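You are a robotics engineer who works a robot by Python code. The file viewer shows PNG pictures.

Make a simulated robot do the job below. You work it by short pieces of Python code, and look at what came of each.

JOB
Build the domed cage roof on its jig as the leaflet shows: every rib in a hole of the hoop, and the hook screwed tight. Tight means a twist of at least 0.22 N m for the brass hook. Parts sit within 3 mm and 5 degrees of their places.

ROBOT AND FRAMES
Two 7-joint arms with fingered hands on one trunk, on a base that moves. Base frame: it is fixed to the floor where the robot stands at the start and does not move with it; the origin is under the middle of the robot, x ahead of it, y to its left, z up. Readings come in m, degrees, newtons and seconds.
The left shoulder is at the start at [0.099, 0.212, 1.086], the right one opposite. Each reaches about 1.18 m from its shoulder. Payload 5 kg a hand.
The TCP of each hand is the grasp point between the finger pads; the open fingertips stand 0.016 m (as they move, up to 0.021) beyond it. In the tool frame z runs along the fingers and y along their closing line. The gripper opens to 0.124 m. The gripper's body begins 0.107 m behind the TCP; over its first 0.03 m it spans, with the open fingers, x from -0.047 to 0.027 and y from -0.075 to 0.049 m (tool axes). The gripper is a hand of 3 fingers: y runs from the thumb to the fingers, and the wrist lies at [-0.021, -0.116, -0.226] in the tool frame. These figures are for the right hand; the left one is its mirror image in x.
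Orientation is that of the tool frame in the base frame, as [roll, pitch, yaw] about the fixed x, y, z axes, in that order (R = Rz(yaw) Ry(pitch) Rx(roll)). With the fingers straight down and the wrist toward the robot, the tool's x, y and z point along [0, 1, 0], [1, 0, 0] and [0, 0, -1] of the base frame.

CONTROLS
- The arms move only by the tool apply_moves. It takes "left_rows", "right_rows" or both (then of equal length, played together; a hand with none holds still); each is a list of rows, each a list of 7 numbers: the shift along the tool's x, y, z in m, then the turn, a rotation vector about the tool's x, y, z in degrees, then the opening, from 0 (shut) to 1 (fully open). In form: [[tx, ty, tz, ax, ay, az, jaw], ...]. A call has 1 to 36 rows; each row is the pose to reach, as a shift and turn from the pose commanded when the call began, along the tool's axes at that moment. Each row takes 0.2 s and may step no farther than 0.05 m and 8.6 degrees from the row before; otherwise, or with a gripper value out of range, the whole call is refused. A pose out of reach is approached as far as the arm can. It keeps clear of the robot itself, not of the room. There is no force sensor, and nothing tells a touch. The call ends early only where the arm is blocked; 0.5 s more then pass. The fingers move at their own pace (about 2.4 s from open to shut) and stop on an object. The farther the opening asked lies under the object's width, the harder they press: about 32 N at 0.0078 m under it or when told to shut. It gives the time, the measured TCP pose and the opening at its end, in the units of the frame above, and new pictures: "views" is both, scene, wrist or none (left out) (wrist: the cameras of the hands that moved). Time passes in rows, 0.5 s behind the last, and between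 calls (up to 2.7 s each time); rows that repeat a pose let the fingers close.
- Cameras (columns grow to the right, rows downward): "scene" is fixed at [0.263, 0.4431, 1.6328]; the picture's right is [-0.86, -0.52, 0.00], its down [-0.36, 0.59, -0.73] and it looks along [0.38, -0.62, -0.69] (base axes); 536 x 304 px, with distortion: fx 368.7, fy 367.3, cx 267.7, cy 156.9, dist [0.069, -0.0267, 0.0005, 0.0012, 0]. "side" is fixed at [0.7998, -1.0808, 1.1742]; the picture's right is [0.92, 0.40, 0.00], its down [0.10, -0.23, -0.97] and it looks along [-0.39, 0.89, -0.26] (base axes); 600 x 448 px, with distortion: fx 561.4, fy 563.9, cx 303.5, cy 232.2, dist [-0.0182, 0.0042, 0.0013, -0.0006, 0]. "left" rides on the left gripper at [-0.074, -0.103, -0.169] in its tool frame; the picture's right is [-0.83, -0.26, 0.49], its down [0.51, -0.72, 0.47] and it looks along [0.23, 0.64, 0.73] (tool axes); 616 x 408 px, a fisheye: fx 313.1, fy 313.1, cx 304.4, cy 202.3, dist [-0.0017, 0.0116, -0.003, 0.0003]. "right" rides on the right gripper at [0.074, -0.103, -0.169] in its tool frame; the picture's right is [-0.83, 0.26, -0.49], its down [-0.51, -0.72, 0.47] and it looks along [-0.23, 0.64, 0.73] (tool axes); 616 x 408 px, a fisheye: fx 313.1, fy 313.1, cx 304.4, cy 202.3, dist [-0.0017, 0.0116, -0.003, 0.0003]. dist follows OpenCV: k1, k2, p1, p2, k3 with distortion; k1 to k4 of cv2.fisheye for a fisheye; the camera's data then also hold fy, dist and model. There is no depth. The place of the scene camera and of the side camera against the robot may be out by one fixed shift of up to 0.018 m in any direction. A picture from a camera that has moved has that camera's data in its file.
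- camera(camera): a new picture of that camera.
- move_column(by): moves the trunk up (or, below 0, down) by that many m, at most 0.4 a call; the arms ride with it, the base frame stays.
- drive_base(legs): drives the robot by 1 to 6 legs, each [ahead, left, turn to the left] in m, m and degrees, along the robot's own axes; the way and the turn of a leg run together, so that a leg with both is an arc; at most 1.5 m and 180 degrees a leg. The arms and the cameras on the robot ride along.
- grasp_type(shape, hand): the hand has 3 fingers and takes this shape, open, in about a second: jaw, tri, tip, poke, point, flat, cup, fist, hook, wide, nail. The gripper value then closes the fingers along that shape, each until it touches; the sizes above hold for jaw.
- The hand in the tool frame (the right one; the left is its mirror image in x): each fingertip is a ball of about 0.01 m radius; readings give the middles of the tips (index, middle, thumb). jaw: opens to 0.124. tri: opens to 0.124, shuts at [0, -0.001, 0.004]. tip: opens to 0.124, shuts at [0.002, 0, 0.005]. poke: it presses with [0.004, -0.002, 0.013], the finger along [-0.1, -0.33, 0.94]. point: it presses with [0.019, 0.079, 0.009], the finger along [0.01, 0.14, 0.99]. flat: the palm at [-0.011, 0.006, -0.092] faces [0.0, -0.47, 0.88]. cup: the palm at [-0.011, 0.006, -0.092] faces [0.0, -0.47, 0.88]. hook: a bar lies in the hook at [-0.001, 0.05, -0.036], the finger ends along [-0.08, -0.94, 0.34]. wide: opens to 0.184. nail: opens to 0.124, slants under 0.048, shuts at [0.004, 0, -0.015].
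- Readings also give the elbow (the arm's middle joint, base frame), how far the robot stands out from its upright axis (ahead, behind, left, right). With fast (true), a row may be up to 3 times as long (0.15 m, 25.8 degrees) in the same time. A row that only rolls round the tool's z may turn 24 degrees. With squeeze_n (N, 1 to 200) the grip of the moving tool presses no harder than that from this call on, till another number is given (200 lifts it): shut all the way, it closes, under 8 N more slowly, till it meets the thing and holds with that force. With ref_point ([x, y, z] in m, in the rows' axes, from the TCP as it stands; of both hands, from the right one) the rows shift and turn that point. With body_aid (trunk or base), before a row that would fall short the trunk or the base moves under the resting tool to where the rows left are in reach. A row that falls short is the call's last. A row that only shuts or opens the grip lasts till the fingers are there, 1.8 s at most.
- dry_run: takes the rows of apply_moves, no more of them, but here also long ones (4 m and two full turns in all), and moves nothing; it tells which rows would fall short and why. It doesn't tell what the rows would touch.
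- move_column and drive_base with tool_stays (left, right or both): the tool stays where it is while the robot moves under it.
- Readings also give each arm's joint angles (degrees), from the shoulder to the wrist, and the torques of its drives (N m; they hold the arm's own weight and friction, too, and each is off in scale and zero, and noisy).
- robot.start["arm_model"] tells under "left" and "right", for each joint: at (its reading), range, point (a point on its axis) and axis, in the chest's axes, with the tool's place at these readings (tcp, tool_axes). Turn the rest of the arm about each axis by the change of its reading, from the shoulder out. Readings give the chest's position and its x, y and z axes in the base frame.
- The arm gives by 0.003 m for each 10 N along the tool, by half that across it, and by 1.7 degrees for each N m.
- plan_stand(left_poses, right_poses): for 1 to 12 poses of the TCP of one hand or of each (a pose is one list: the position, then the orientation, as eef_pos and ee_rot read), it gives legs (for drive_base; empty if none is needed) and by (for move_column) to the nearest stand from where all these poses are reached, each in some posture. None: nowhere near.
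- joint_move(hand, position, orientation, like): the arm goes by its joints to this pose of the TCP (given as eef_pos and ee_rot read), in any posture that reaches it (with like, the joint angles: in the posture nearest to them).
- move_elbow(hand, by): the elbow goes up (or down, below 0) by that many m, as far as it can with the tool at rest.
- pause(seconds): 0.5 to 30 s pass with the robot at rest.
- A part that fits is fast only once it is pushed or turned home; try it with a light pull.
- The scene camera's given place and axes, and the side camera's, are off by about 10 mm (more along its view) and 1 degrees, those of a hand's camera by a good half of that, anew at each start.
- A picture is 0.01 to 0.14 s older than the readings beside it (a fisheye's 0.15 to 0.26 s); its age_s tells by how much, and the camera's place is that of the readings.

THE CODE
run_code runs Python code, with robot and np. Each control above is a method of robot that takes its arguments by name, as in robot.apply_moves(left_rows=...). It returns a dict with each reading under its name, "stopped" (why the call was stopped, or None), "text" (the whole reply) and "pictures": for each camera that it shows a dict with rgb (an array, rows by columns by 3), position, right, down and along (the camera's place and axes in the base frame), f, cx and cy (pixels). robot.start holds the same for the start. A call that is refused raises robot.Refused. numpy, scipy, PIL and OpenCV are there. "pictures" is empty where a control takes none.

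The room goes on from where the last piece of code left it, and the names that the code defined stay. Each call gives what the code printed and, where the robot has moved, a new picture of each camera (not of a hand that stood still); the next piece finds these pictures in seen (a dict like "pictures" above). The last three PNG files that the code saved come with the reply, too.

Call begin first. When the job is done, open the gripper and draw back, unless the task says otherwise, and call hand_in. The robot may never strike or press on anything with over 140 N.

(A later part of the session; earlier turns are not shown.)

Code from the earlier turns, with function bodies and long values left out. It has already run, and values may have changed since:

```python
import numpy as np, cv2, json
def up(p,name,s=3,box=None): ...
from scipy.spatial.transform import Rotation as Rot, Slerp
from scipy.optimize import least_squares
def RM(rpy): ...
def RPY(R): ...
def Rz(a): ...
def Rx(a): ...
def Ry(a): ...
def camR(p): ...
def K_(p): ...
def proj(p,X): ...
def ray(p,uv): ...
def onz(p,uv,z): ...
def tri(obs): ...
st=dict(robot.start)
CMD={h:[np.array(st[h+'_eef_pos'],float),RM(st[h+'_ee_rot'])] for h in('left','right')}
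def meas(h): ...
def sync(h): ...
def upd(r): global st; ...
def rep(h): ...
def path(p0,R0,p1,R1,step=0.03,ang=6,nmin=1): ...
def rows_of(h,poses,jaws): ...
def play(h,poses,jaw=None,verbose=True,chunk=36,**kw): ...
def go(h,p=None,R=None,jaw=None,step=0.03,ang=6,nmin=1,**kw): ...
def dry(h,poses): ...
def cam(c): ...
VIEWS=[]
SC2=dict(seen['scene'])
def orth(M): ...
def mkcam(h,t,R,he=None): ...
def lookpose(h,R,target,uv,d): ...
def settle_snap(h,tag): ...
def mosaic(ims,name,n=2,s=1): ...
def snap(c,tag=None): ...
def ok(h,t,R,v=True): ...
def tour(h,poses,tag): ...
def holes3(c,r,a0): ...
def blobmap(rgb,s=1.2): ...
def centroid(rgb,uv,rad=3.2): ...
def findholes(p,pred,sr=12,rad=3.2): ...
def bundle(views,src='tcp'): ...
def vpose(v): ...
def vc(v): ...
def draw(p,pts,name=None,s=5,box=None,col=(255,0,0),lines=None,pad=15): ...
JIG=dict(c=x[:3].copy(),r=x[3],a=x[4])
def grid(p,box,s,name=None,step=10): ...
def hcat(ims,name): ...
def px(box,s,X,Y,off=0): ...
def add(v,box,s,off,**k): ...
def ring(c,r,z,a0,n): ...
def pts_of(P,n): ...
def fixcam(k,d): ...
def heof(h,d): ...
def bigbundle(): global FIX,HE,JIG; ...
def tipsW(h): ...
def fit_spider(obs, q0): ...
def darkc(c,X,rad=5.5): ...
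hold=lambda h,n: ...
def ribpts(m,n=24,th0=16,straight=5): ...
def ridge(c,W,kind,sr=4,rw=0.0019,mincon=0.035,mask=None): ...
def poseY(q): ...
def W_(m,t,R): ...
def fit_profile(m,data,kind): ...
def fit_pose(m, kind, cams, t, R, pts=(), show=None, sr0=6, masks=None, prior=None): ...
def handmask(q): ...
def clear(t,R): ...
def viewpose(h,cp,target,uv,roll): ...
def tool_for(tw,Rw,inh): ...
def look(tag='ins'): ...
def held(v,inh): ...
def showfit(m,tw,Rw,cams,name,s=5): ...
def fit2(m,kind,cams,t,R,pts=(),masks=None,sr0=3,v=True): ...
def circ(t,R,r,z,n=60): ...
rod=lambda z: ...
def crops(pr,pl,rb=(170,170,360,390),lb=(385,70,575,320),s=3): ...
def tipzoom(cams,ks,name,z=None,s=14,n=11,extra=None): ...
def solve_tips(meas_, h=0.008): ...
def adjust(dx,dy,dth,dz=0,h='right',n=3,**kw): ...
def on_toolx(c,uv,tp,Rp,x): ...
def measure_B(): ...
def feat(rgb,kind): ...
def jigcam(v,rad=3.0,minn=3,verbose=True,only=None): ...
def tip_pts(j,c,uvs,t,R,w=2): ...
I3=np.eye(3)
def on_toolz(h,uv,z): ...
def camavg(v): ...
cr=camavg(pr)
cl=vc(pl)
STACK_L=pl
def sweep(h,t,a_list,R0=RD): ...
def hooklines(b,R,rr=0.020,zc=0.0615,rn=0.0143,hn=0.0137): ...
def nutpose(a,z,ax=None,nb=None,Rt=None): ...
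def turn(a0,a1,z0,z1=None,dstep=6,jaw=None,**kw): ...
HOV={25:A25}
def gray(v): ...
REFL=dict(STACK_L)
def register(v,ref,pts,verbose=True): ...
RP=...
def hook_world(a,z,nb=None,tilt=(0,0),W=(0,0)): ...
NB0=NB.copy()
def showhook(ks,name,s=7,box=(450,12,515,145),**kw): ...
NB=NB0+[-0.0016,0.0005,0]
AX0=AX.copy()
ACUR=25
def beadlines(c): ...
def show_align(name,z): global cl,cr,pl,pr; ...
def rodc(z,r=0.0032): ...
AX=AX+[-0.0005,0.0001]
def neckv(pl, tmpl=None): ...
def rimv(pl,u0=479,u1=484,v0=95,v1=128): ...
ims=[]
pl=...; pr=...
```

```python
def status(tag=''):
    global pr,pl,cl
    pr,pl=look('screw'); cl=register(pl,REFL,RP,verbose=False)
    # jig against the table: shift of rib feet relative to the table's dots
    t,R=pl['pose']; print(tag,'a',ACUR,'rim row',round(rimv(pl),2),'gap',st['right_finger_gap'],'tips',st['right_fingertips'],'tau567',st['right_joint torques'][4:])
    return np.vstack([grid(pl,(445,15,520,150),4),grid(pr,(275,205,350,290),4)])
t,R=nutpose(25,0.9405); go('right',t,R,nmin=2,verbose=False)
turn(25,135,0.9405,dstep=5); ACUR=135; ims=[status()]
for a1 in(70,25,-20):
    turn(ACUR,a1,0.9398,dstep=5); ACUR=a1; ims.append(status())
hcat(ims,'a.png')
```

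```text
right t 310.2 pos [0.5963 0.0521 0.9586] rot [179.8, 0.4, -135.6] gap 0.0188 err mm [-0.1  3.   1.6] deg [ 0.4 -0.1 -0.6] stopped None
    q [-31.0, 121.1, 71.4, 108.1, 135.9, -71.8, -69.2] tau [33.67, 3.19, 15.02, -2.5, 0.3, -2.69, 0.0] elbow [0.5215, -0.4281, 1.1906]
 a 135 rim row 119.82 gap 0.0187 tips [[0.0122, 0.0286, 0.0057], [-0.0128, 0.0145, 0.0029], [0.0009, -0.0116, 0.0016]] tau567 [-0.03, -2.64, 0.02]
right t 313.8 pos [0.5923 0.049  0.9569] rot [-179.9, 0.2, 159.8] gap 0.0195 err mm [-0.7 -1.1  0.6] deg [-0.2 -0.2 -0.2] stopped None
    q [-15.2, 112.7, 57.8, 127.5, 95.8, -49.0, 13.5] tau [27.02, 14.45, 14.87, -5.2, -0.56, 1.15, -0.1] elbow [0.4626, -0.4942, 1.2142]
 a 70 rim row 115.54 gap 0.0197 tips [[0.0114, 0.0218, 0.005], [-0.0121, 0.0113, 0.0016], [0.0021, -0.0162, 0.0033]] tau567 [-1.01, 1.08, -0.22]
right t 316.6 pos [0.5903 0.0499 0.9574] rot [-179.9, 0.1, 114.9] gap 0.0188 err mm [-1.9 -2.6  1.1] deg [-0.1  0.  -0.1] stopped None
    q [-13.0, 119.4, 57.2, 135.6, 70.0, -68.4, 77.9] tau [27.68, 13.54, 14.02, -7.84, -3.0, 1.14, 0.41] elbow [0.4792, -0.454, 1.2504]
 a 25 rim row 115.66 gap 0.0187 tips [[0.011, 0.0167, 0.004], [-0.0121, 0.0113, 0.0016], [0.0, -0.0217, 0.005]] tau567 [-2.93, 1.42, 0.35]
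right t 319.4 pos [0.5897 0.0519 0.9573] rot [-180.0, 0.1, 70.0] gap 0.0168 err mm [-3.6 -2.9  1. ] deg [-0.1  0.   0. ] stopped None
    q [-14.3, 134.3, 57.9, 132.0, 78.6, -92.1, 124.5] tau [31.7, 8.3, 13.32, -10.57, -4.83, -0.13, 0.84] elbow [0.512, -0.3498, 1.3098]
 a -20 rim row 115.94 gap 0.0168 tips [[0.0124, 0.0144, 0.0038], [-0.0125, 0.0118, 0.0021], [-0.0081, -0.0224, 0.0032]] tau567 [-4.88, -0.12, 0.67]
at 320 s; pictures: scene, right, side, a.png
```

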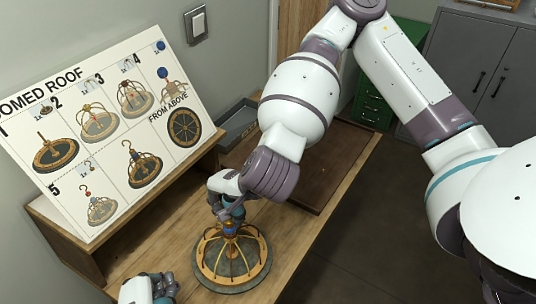

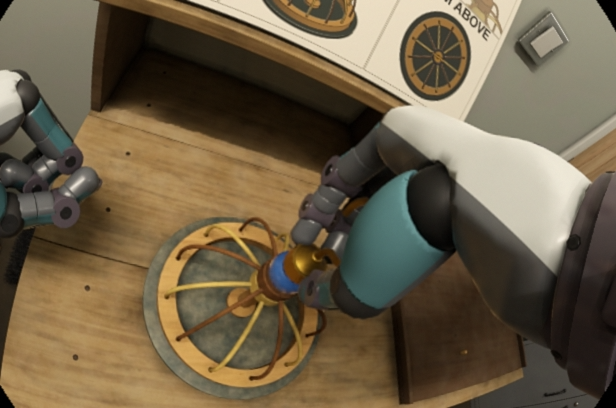

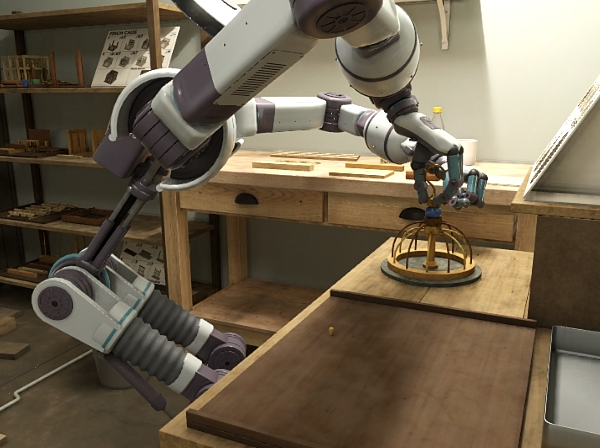

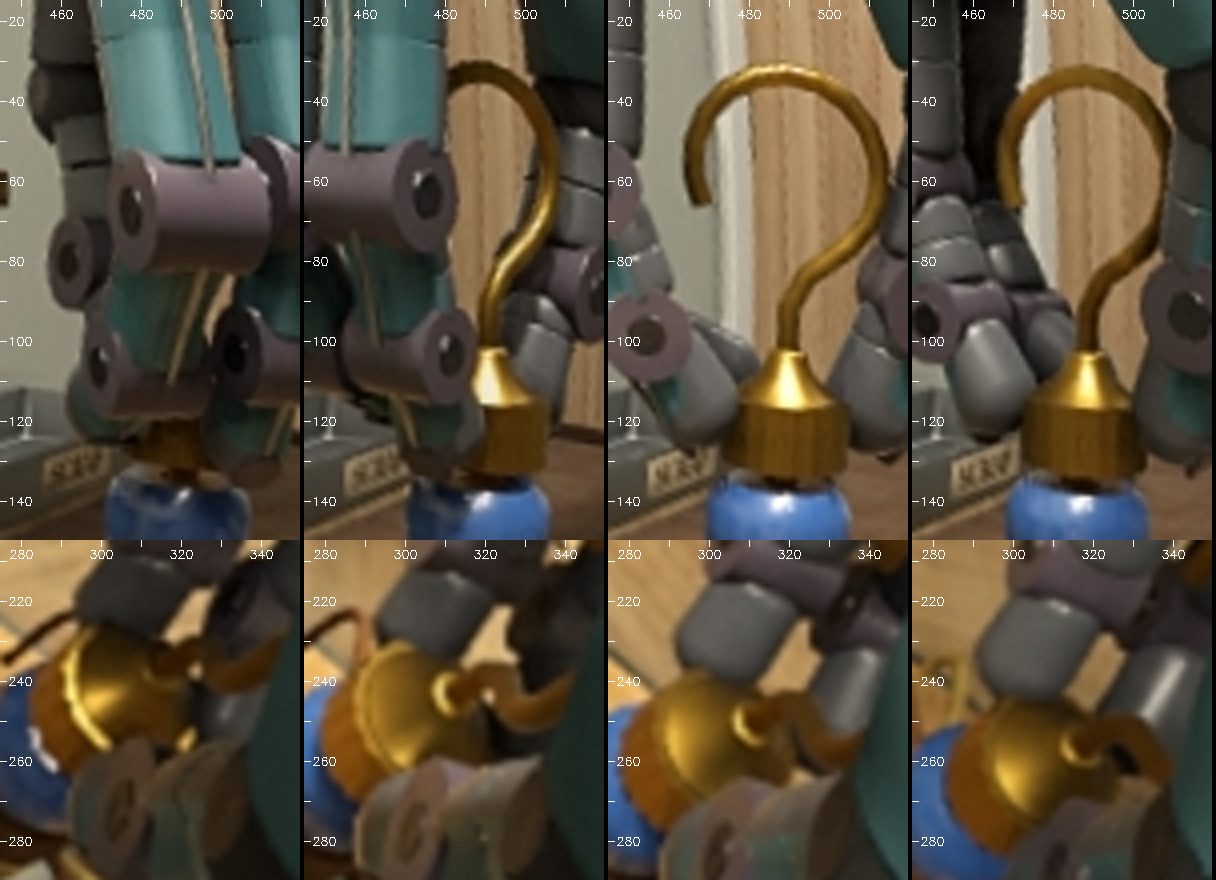

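```python
SV=[v for v in VIEWS if v['tag']=='screw']
hcat([grid(v,(365,95,575,340),2) for v in [HOV[25][1]]+SV[1::2]],'a.png')
hcat([grid(STACK_L,(365,95,575,340),4),grid(SV[-1],(365,95,575,340),4)],'b.png')
sc=snap('scene'); sd=snap('side')
hcat([grid(SC2,(180,200,280,304),8),grid(sc,(180,200,280,304),8)],'c.png')
```

```text
at 320 s; pictures: b.png, c.png
```

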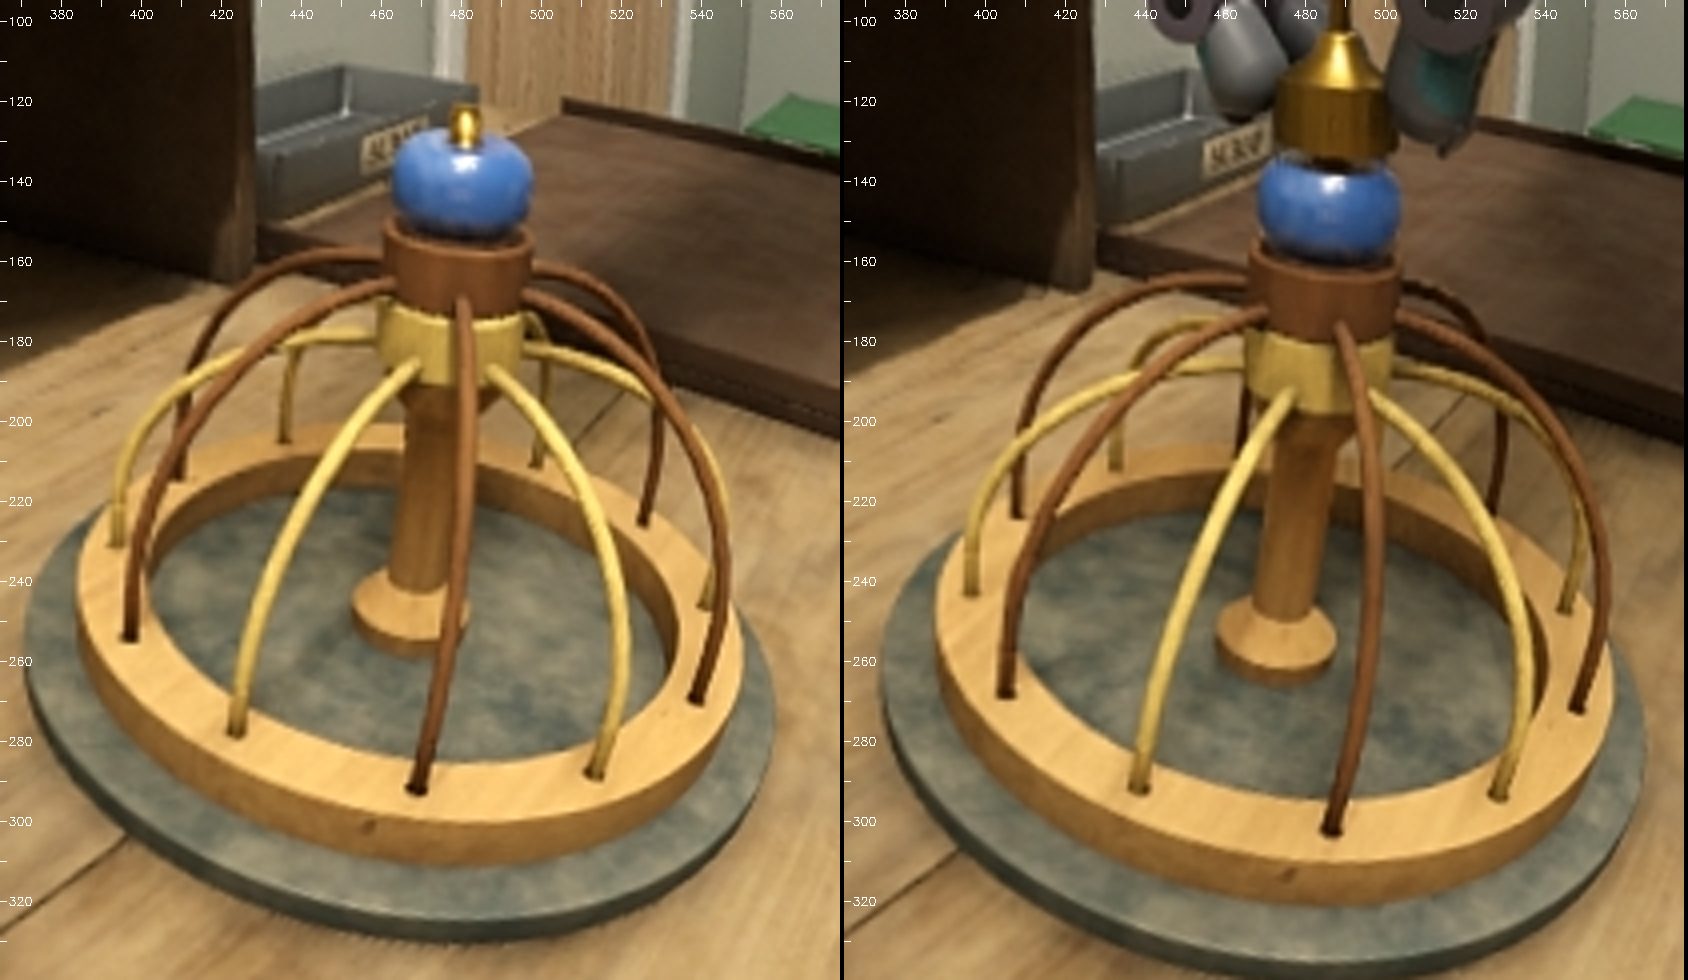

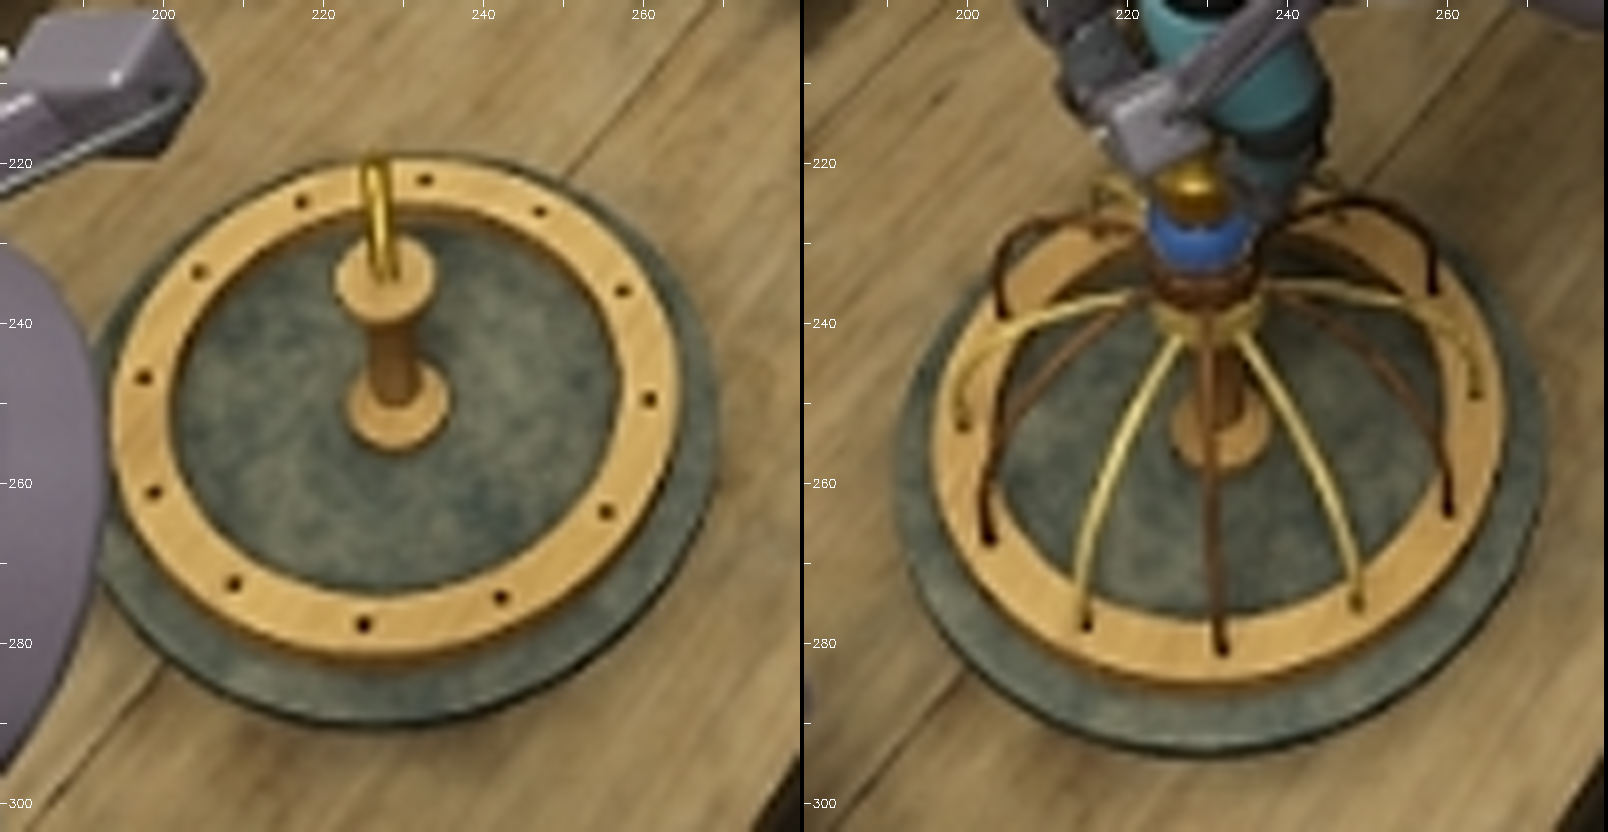

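```python
p0,R0=CMD['right']
go('right',p0+[-0.0045,-0.002,0.001],R0,nmin=4); print(st['right_fingertips'])
play('right',hold('right',2),jaw=0.0,squeeze_n=5,verbose=False)
play('right',hold('right',4),jaw=[0.2,0.28,0.4,0.6]); print(st['right_fingertips'])
pr,pl=look('free'); sd=snap('side','free'); sc=snap('scene','free')
hcat([grid(pl,(365,10,575,340),3),grid(pr,(130,180,380,408),4)],'a.png')
```

```text
right t 321.0 pos [0.5874 0.0522 0.958 ] rot [180.0, 0.1, 69.8] gap 0.017 err mm [-1.4 -0.6  0.7] deg [-0.1  0.  -0.2] stopped None
    q [-14.1, 134.3, 57.9, 132.4, 78.7, -92.2, 124.8] tau [31.62, 9.12, 12.04, -7.61, -2.99, -0.73, 0.36] elbow [0.5154, -0.3501, 1.3102]
[[0.0121, 0.0159, 0.0044], [-0.0123, 0.0129, 0.0022], [-0.0072, -0.0208, 0.0019]]
right t 324.7 pos [0.5901 0.0527 0.9571] rot [180.0, 0.1, 69.7] gap 0.0723 err mm [ 1.3 -0.1 -0.2] deg [-0.1  0.  -0.3] stopped None
    q [-14.2, 134.4, 57.9, 132.1, 78.6, -92.2, 124.8] tau [33.29, 7.23, 14.14, -5.0, -1.31, -0.75, -0.21] elbow [0.5145, -0.351, 1.3096]
[[0.0127, 0.046, 0.0049], [-0.0121, 0.0469, 0.0044], [-0.0007, -0.0475, 0.0031]]
at 325 s; pictures: scene, right, side, a.png
```

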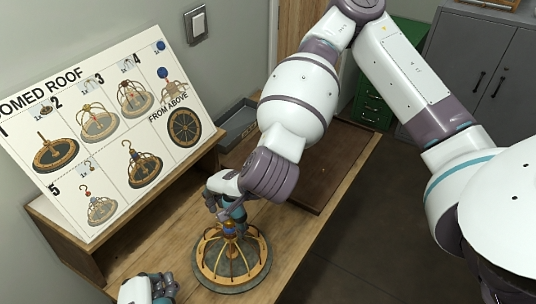

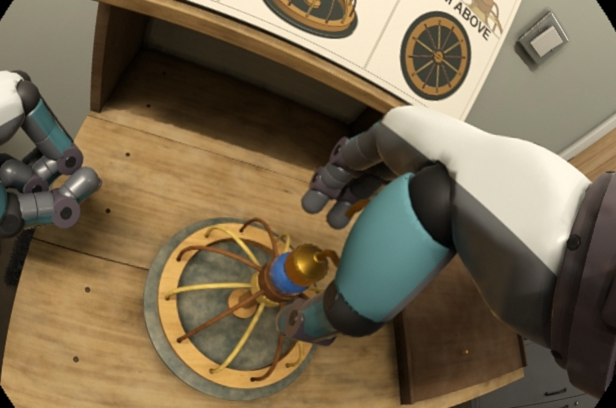

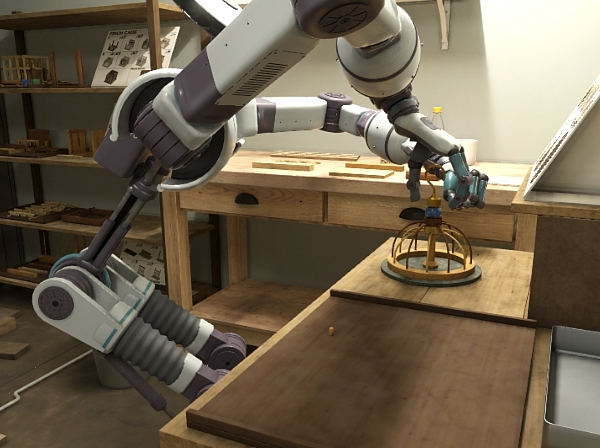

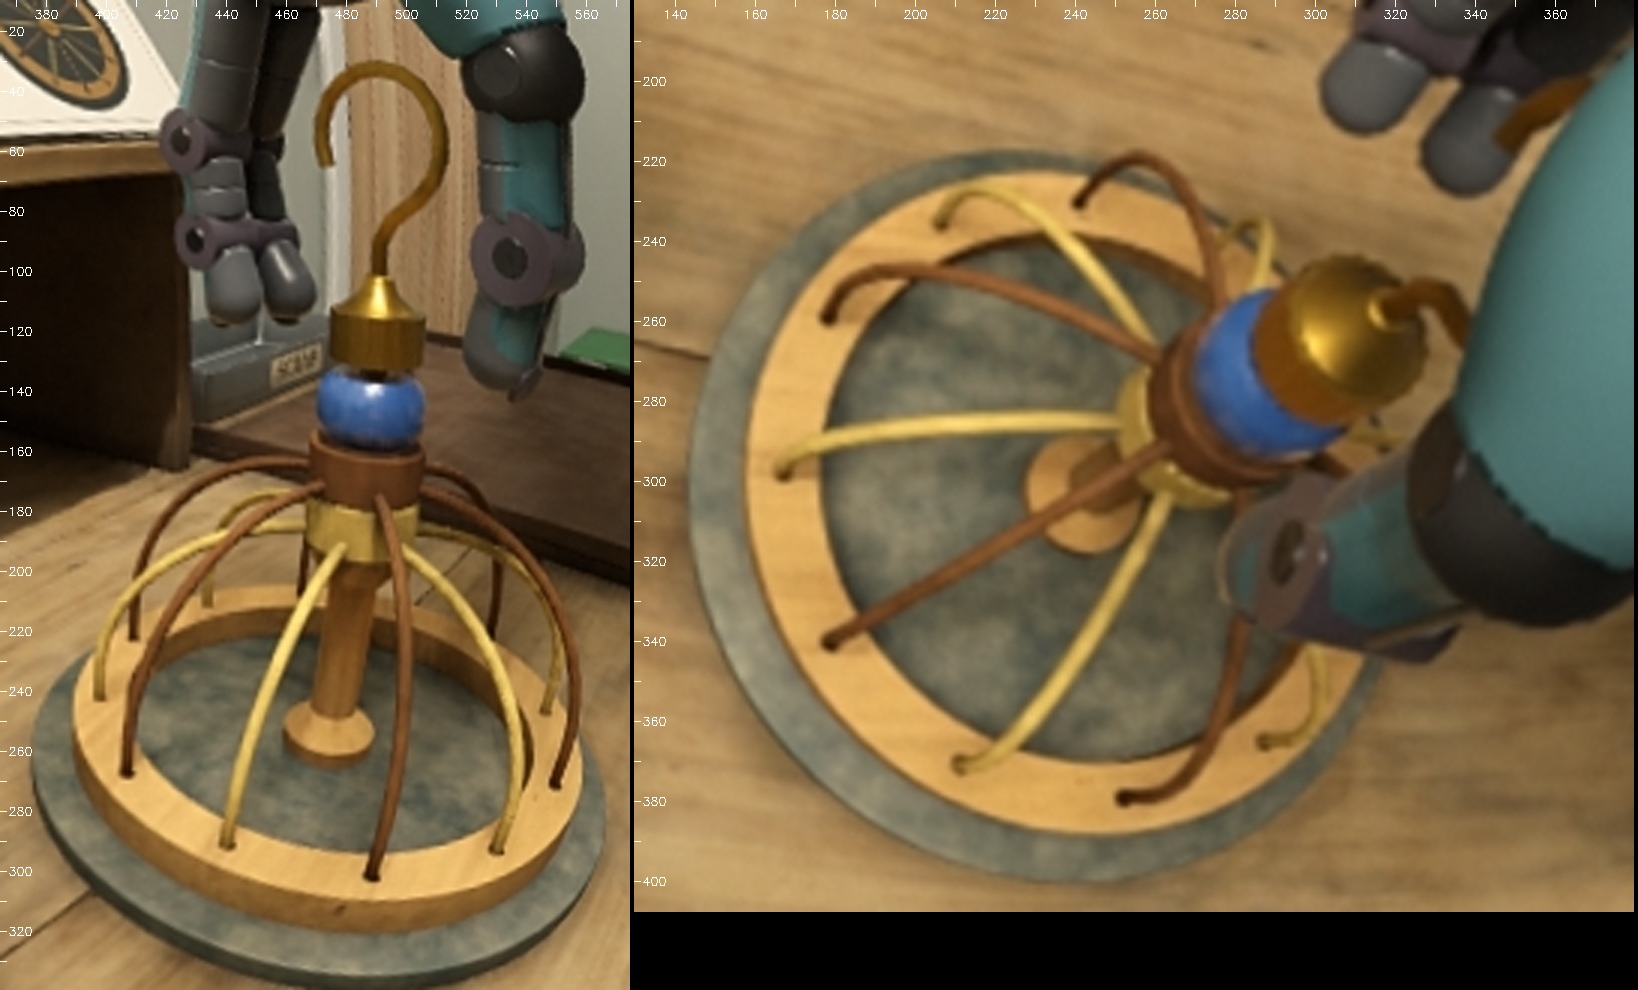

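```python
c0=vc(REFL)
STATIC=np.r_[onz(c0,[(305,308),(375,369),(268,390),(345,338)],0.801),onz(c0,[(428,165),(586,170)],0.805),onz(c0,[(506,122)],0.82),onz(c0,[(445,60),(440,66),(140,92)],0.995),onz(c0,[(452,115)],0.84)]
draw(c0,STATIC,'c.png',s=2,box=(0,0,616,408))
cl=register(pl,REFL,STATIC); cr=camavg(pr)
fr=[px((130,180),4,*q,634) for q in[(782,473),(828,318),(942,225),(1080,204),(830,642),(962,765),(1124,798),(1264,741)]]
fl=[px((365,10),3,*q) for q in[(373,877),(228,845),(127,773),(99,697),(133,637),(207,604),(497,850),(556,785),(547,712)]]
def fitjig(obs,x0):
    def f(x):
        H=holes3([x[0],x[1],JIG['c'][2]],JIG['r'],x[2]); res=[]
        for c,uvs in obs:
            q=proj(c,H)
            for u in uvs: D=q-u; res.append(D[np.linalg.norm(D,axis=1).argmin()])
        return np.concatenate(res)
    s=least_squares(f,x0,x_scale=[1e-3,1e-3,1]); print(s.x,'rms',s.fun.std().round(2)); return s.x
x0=[0.587,0.056,6]
jr=fitjig([(cr,fr)],x0); jl=fitjig([(cl,fl)],x0)
nk,res=tri([(cr,px((130,180),4,1392,304,634)),(cl,px((365,10),3,380,279))]); print('neck',nk,res)
tp,Rp=pr['pose']; print('in tool',Rp.T@(nk-tp),'pose-cmd',tp-CMD['right'][0])
b=nk-[0,0,0.023]
def sh(phi_,name,b):
    hcat([draw(c,[b,b+[0,0,0.084]],s=7,pad=28,lines=hooklines(b,Rz(phi_),rr=0.0205,zc=0.061))[0] for c in(cr,cl,vc(sd))],name)
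sh(-10,'a.png',b)
```

```text
reg [ 1.6 -1.8 -0.6] [ 0.13 -0.01 -0.03] med res 0.52
[0.5852 0.054  5.5489] rms 0.2
[0.5855 0.0556 5.6788] rms 0.24
neck [0.5876 0.0518 0.9618] [array([0.1, 0.4]), array([-0.3, -0.1])]
in tool [-0.0011 -0.0013 -0.0051] pose-cmd [ 0.0003 -0.0004 -0.0006]
at 325 s; pictures: c.png, a.png
```

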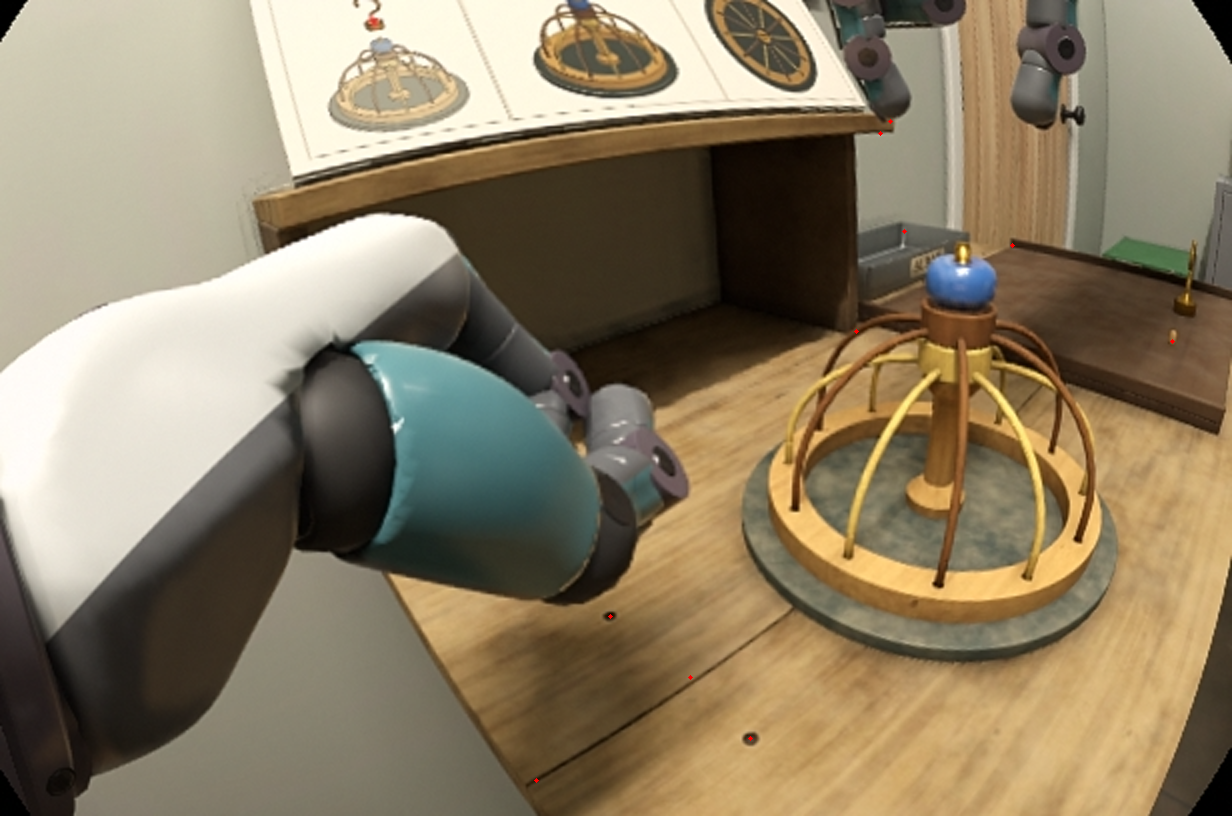

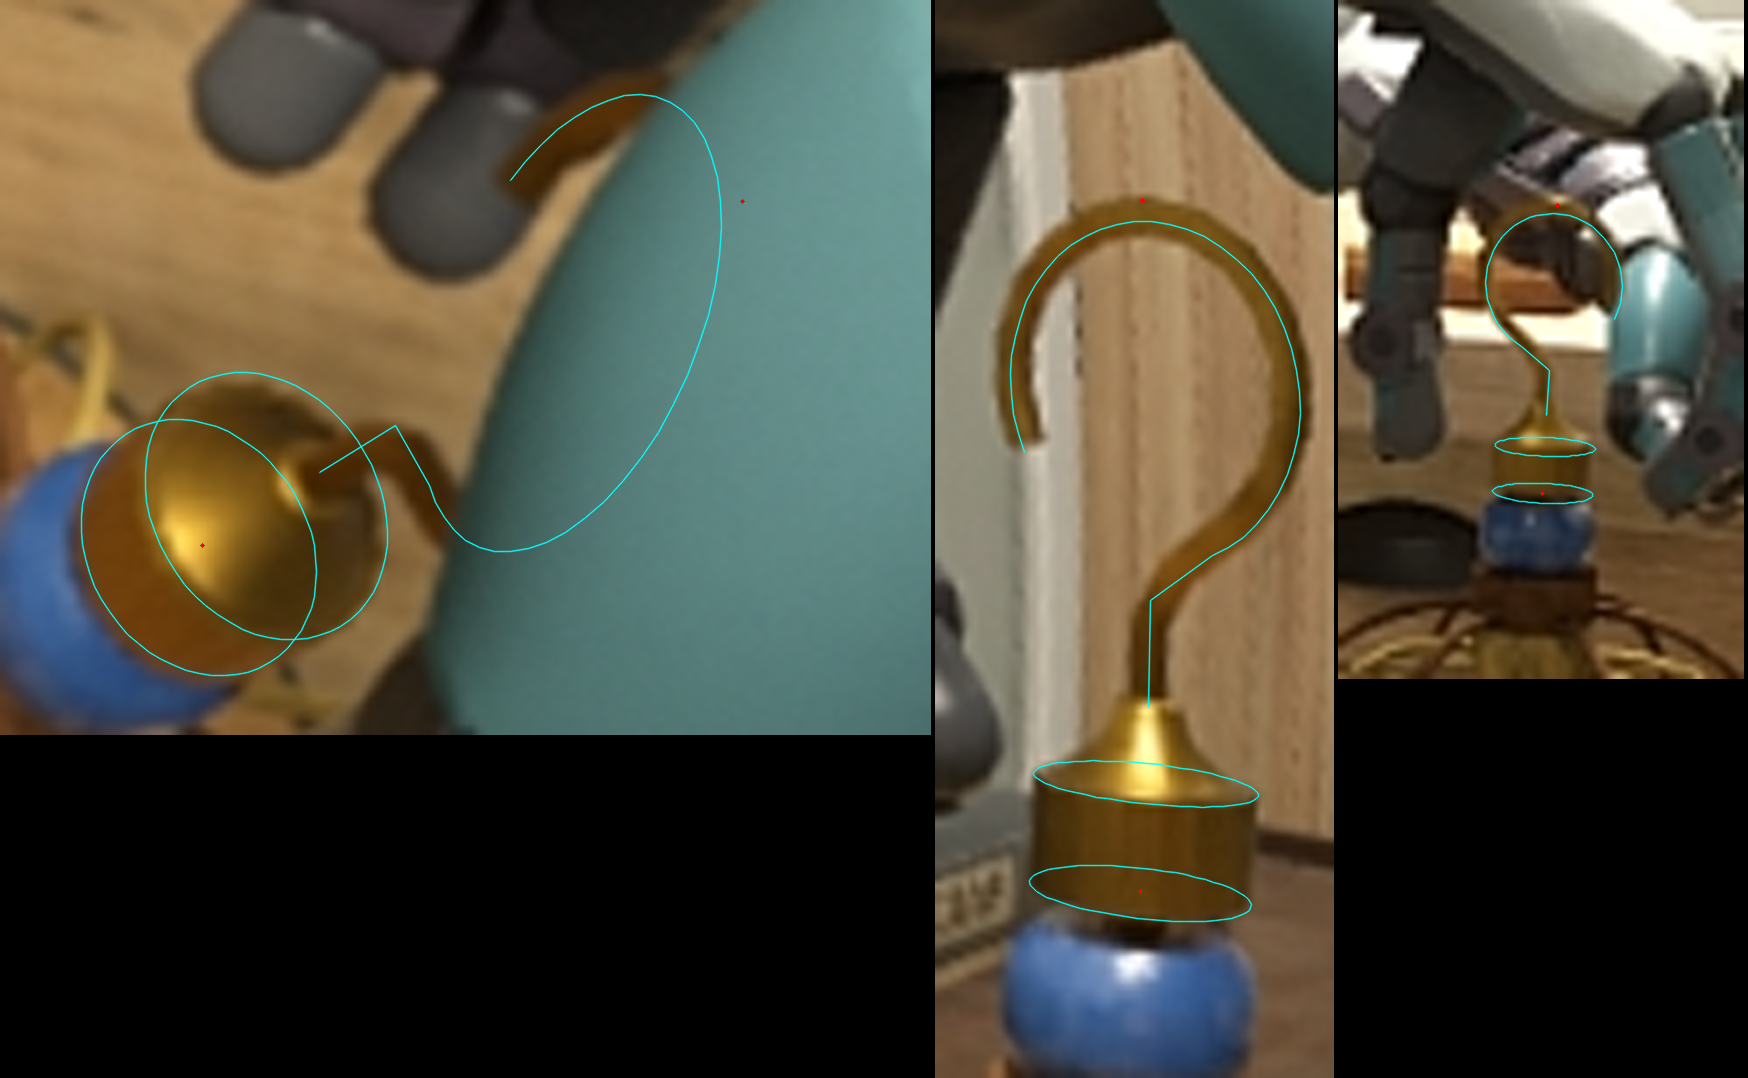

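```python
JIG0=dict(JIG); JIG=dict(c=np.array([0.5853,0.0548,JIG0['c'][2]]),r=JIG0['r'],a=5.6)
AX=np.array([0.5862,0.0540]); NB=np.array([-0.0005,0.0022,0.013]); ZN=0.940
t,R=nutpose(-20,ZN+0.002); go('right',t,R,nmin=2,jaw=0.62,verbose=False)
turn(-20,60,ZN+0.002,ZN,dstep=7); ACUR=60
pr,pl=look('free'); sd=snap('side','free'); cl=register(pl,REFL,STATIC); cr=camavg(pr)
hcat([grid(pr,(265,205,365,305),9),grid(pl,(445,20,540,160),7)],'a.png')
```

```text
right t 328.8 pos [0.5845 0.0512 0.9532] rot [179.9, 0.0, 150.0] gap 0.0757 err mm [-0.2 -1.1  0.2] deg [ 0.1 -0.   0. ] stopped None
    q [-14.4, 113.0, 56.8, 131.2, 85.5, -50.5, 31.1] tau [26.97, 14.52, 14.44, -3.96, -0.44, 0.99, -0.04] elbow [0.4605, -0.4912, 1.2173]
reg [-0.1 -0.9  1.7] [ 0.1  -0.05 -0.02] med res 0.39
at 329 s; pictures: scene, right, side, a.png
```

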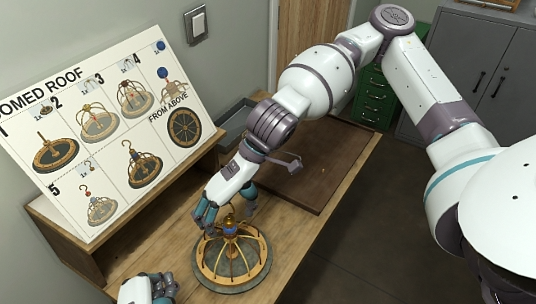

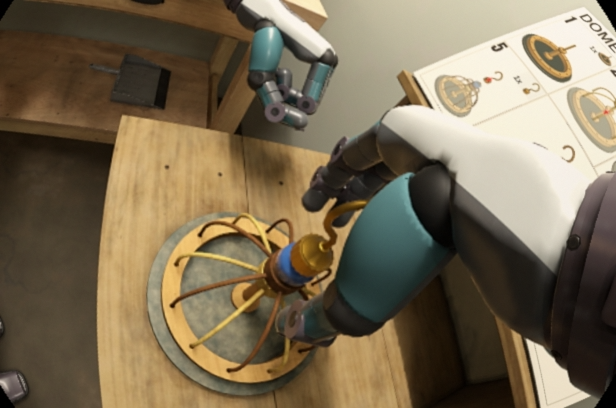

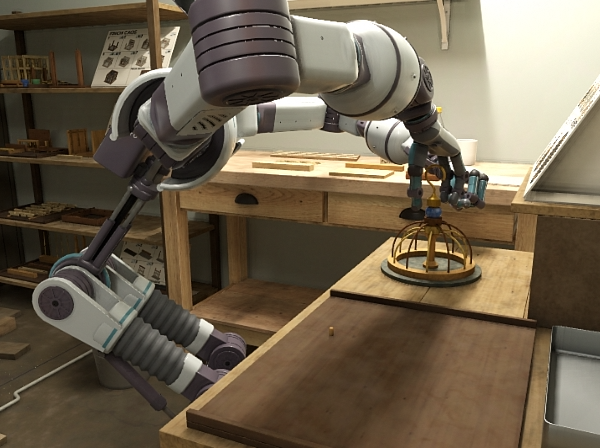

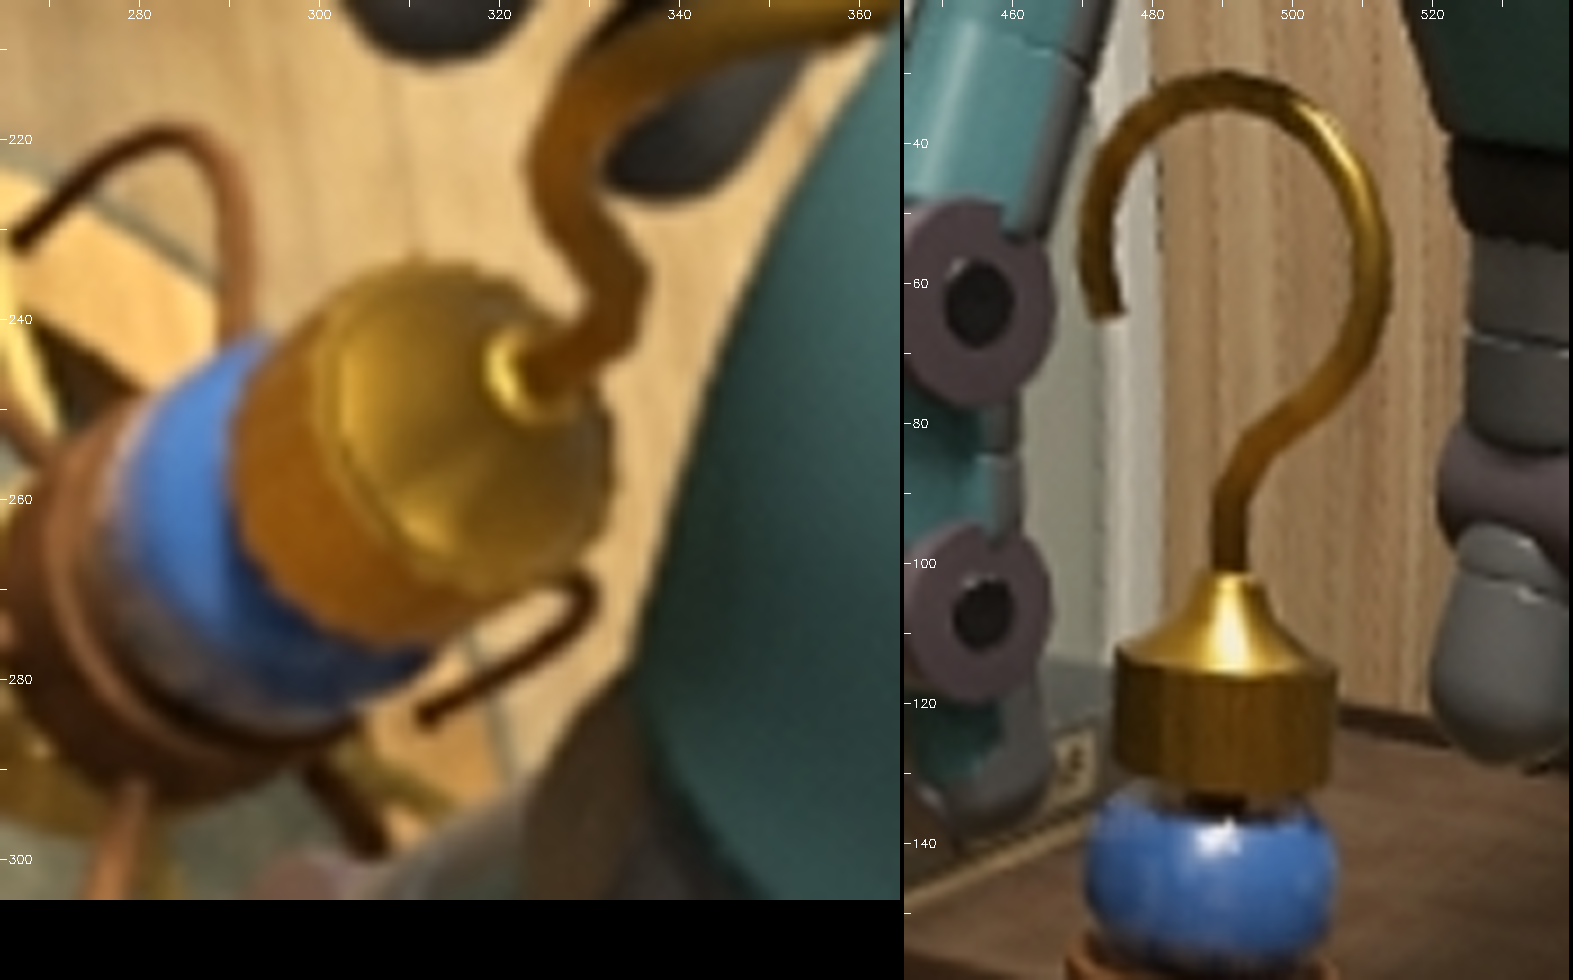

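```python
for nm,(a_,b_) in dict(rim=((462,428),(1227,660)),neck=((537,372),(1231,578))).items():
    X,res=tri([(cr,px((265,205),9,*a_)),(cl,px((445,20),7,*b_,904))]); tp,Rp=pr['pose']
    xt=Rp.T@(X-tp); print(nm,X,res,'tool',xt,'in cmd frame',CMD['right'][0]+CMD['right'][1]@xt)
AM=robot.start['arm_model']['right']
def arm_axes(q,cp,ca):
    ca=np.array(ca).T  # columns = chest axes
    T_R=np.eye(3);T_t=np.zeros(3);P=[];A=[]
    for i in range(7):
        p=T_R@np.array(AM['point'][i])+T_t; a=T_R@np.array(AM['axis'][i]); a/=np.linalg.norm(a); P.append(p);A.append(a)
        Ri=Rot.from_rotvec(a*(q[i]-AM['at'][i]),degrees=True).as_matrix(); T_R=Ri@T_R; T_t=Ri@(T_t-p)+p
    tcp=T_R@np.array(AM['tcp'])+T_t
    return np.array(P)@ca.T+cp,np.array(A)@ca.T,ca@tcp+cp
P_,A_,tcp=arm_axes(st['right_joint angles'],np.array(st['chest position']),st['chest axes']); print(tcp,st['right_eef_pos'])
def jacT(X):
    P_,A_,_=arm_axes(st['right_joint angles'],np.array(st['chest position']),st['chest axes'])
    return np.c_[np.cross(A_,X-P_),A_]
print(jacT(np.r_[AX,0.947]))
def taus(n=20):
    T=[]
    for i in range(n): T.append(upd(robot.pause(seconds=0.5))['right_joint torques'])
    T=np.array(T); return T.mean(0),T.std(0)
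m,s_=taus(16); print(m,s_)
```

```text
rim [0.5855 0.0539 0.9549] [array([-0.3,  0.1]), array([-0.2, -0.2])] tool [ 0.0007  0.0023 -0.0017] in cmd frame [0.5852 0.0547 0.9547]
neck [0.5854 0.0543 0.9652] [array([-0.7,  0.3]), array([-0.4, -0.5])] tool [ 0.001   0.0027 -0.012 ] in cmd frame [0.5851 0.0552 0.965 ]
[0.5849 0.0506 0.9536] [0.5845, 0.0513, 0.9531]
[[ 0.1356  0.0621  0.5185  0.4166 -0.9091  0.    ]
 [-0.1383  0.269  -0.0114 -0.5831 -0.2673  0.7672]
 [ 0.048   0.2142  0.4826  0.656  -0.7119  0.2507]
 [-0.5649  0.0586 -0.14   -0.2255  0.132   0.9653]
 [-0.2166  0.021  -0.0278  0.1099  0.9879 -0.1095]
 [-0.0194  0.2325  0.1116  0.9473 -0.0708  0.3123]
 [-0.0296  0.0373  0.0132  0.302   0.522  -0.7978]]
[26.7269 15.105  14.9331 -2.8762 -0.4619  0.8731 -0.0131] [0.5008 0.5992 0.5959 0.5323 0.1017 0.0927 0.0918]
at 337 s; pictures: scene, side
```

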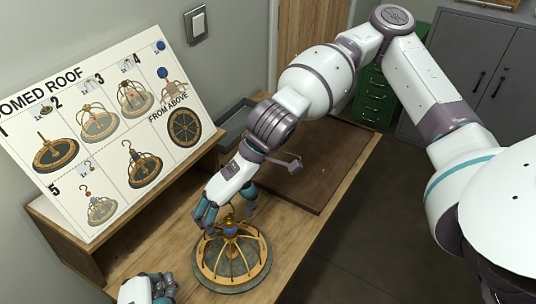

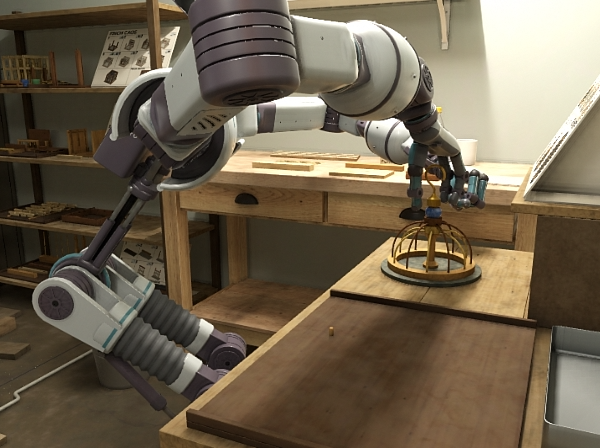

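```python
AX=np.array([0.5854,0.0547]); ZN=0.9402
def rowedge(pl,u0,u1,v0,v1,sign):
    g=pl['rgb'][v0:v1,u0:u1].astype(float).mean(2).mean(1); d=sign*np.diff(g); i=int(np.clip(d.argmax(),1,len(d)-2)); w=np.clip(d[i-1:i+2],0,None)
    return v0+0.5+(w*np.arange(i-1,i+2)).sum()/w.sum()
def gapinfo(pl,u=489):
    r=rowedge(pl,u-1,u+4,108,126,-1); b=rowedge(pl,u-2,u+3,131,142,1); return round(r,2),round(b,2),round(b-r,2)
print('now',gapinfo(pl),'at start',gapinfo([v for v in VIEWS if v['cam']=='left' and v['tag']=='hook'][-1],480))
# free-air torques over the stroke, taken while turning clockwise with the hand open
turn(60,100,ZN,dstep=7,verbose=False); ACUR=100
BASE={}
for a1 in(90,60,30,0,-30,-60):
    turn(ACUR,a1,ZN,dstep=5,verbose=False); ACUR=a1; BASE[a1]=(taus(6)[0],list(st['right_joint angles'])); print(a1,BASE[a1][0].round(2),BASE[a1][1],((meas('right')[0]-CMD['right'][0])*1000).round(1))
pr,pl=look('free'); print(gapinfo(pl))
turn(ACUR,90,ZN,dstep=7); ACUR=90
pr,pl=look('free'); hcat([grid(pr,(265,195,375,305),7),grid(pl,(445,20,540,160),6)],'a.png')
```

```text
now (np.float64(115.69), np.float64(137.26), np.float64(21.57)) at start (np.float64(113.3), np.float64(134.35), np.float64(21.05))
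90 [28.5  13.05 15.99 -2.68  0.34  0.78 -0.07] [-20.3, 113.2, 61.6, 122.8, 112.6, -50.2, -16.6] [ 0.4 -0.9  0.1]
60 [26.39 15.16 15.34 -3.18 -0.5   0.85 -0.03] [-12.9, 113.3, 55.9, 131.1, 86.2, -50.5, 31.4] [ 1.  -0.9  0.5]
30 [27.24 13.55 14.55 -4.19 -1.13  0.25 -0.06] [-11.6, 118.8, 55.5, 136.2, 70.3, -64.8, 73.7] [ 0.9 -0.3  0.1]
0 [30.38 11.26 12.96 -4.   -1.27 -0.37 -0.06] [-12.8, 128.7, 56.1, 136.0, 71.2, -81.9, 107.2] [ 0.8 -0.8 -0.4]
-30 [33.11  7.81 13.17 -4.28 -1.14 -0.98 -0.04] [-13.8, 138.2, 57.0, 130.5, 83.6, -95.1, 134.9] [ 0.4 -0.8  0. ]
-60 [36.27  5.26 13.13 -4.35 -0.67 -1.2  -0.03] [-16.2, 144.3, 57.2, 121.8, 99.2, -102.9, 158.8] [ 0.5 -1.  -0.1]
(np.float64(116.5), np.float64(131.54), np.float64(15.04))
right t 371.6 pos [0.586  0.0527 0.9519] rot [179.9, 0.3, 179.9] gap 0.0757 err mm [ 1.1  0.2 -1.3] deg [ 0.1 -0.3 -0.1] stopped None
    q [-19.0, 113.4, 60.3, 122.9, 112.9, -49.5, -17.2] tau [28.26, 14.88, 17.39, -2.87, 0.46, 0.74, -0.06] elbow [0.4716, -0.4864, 1.2044]
at 372 s; pictures: scene, right, side, a.png
```

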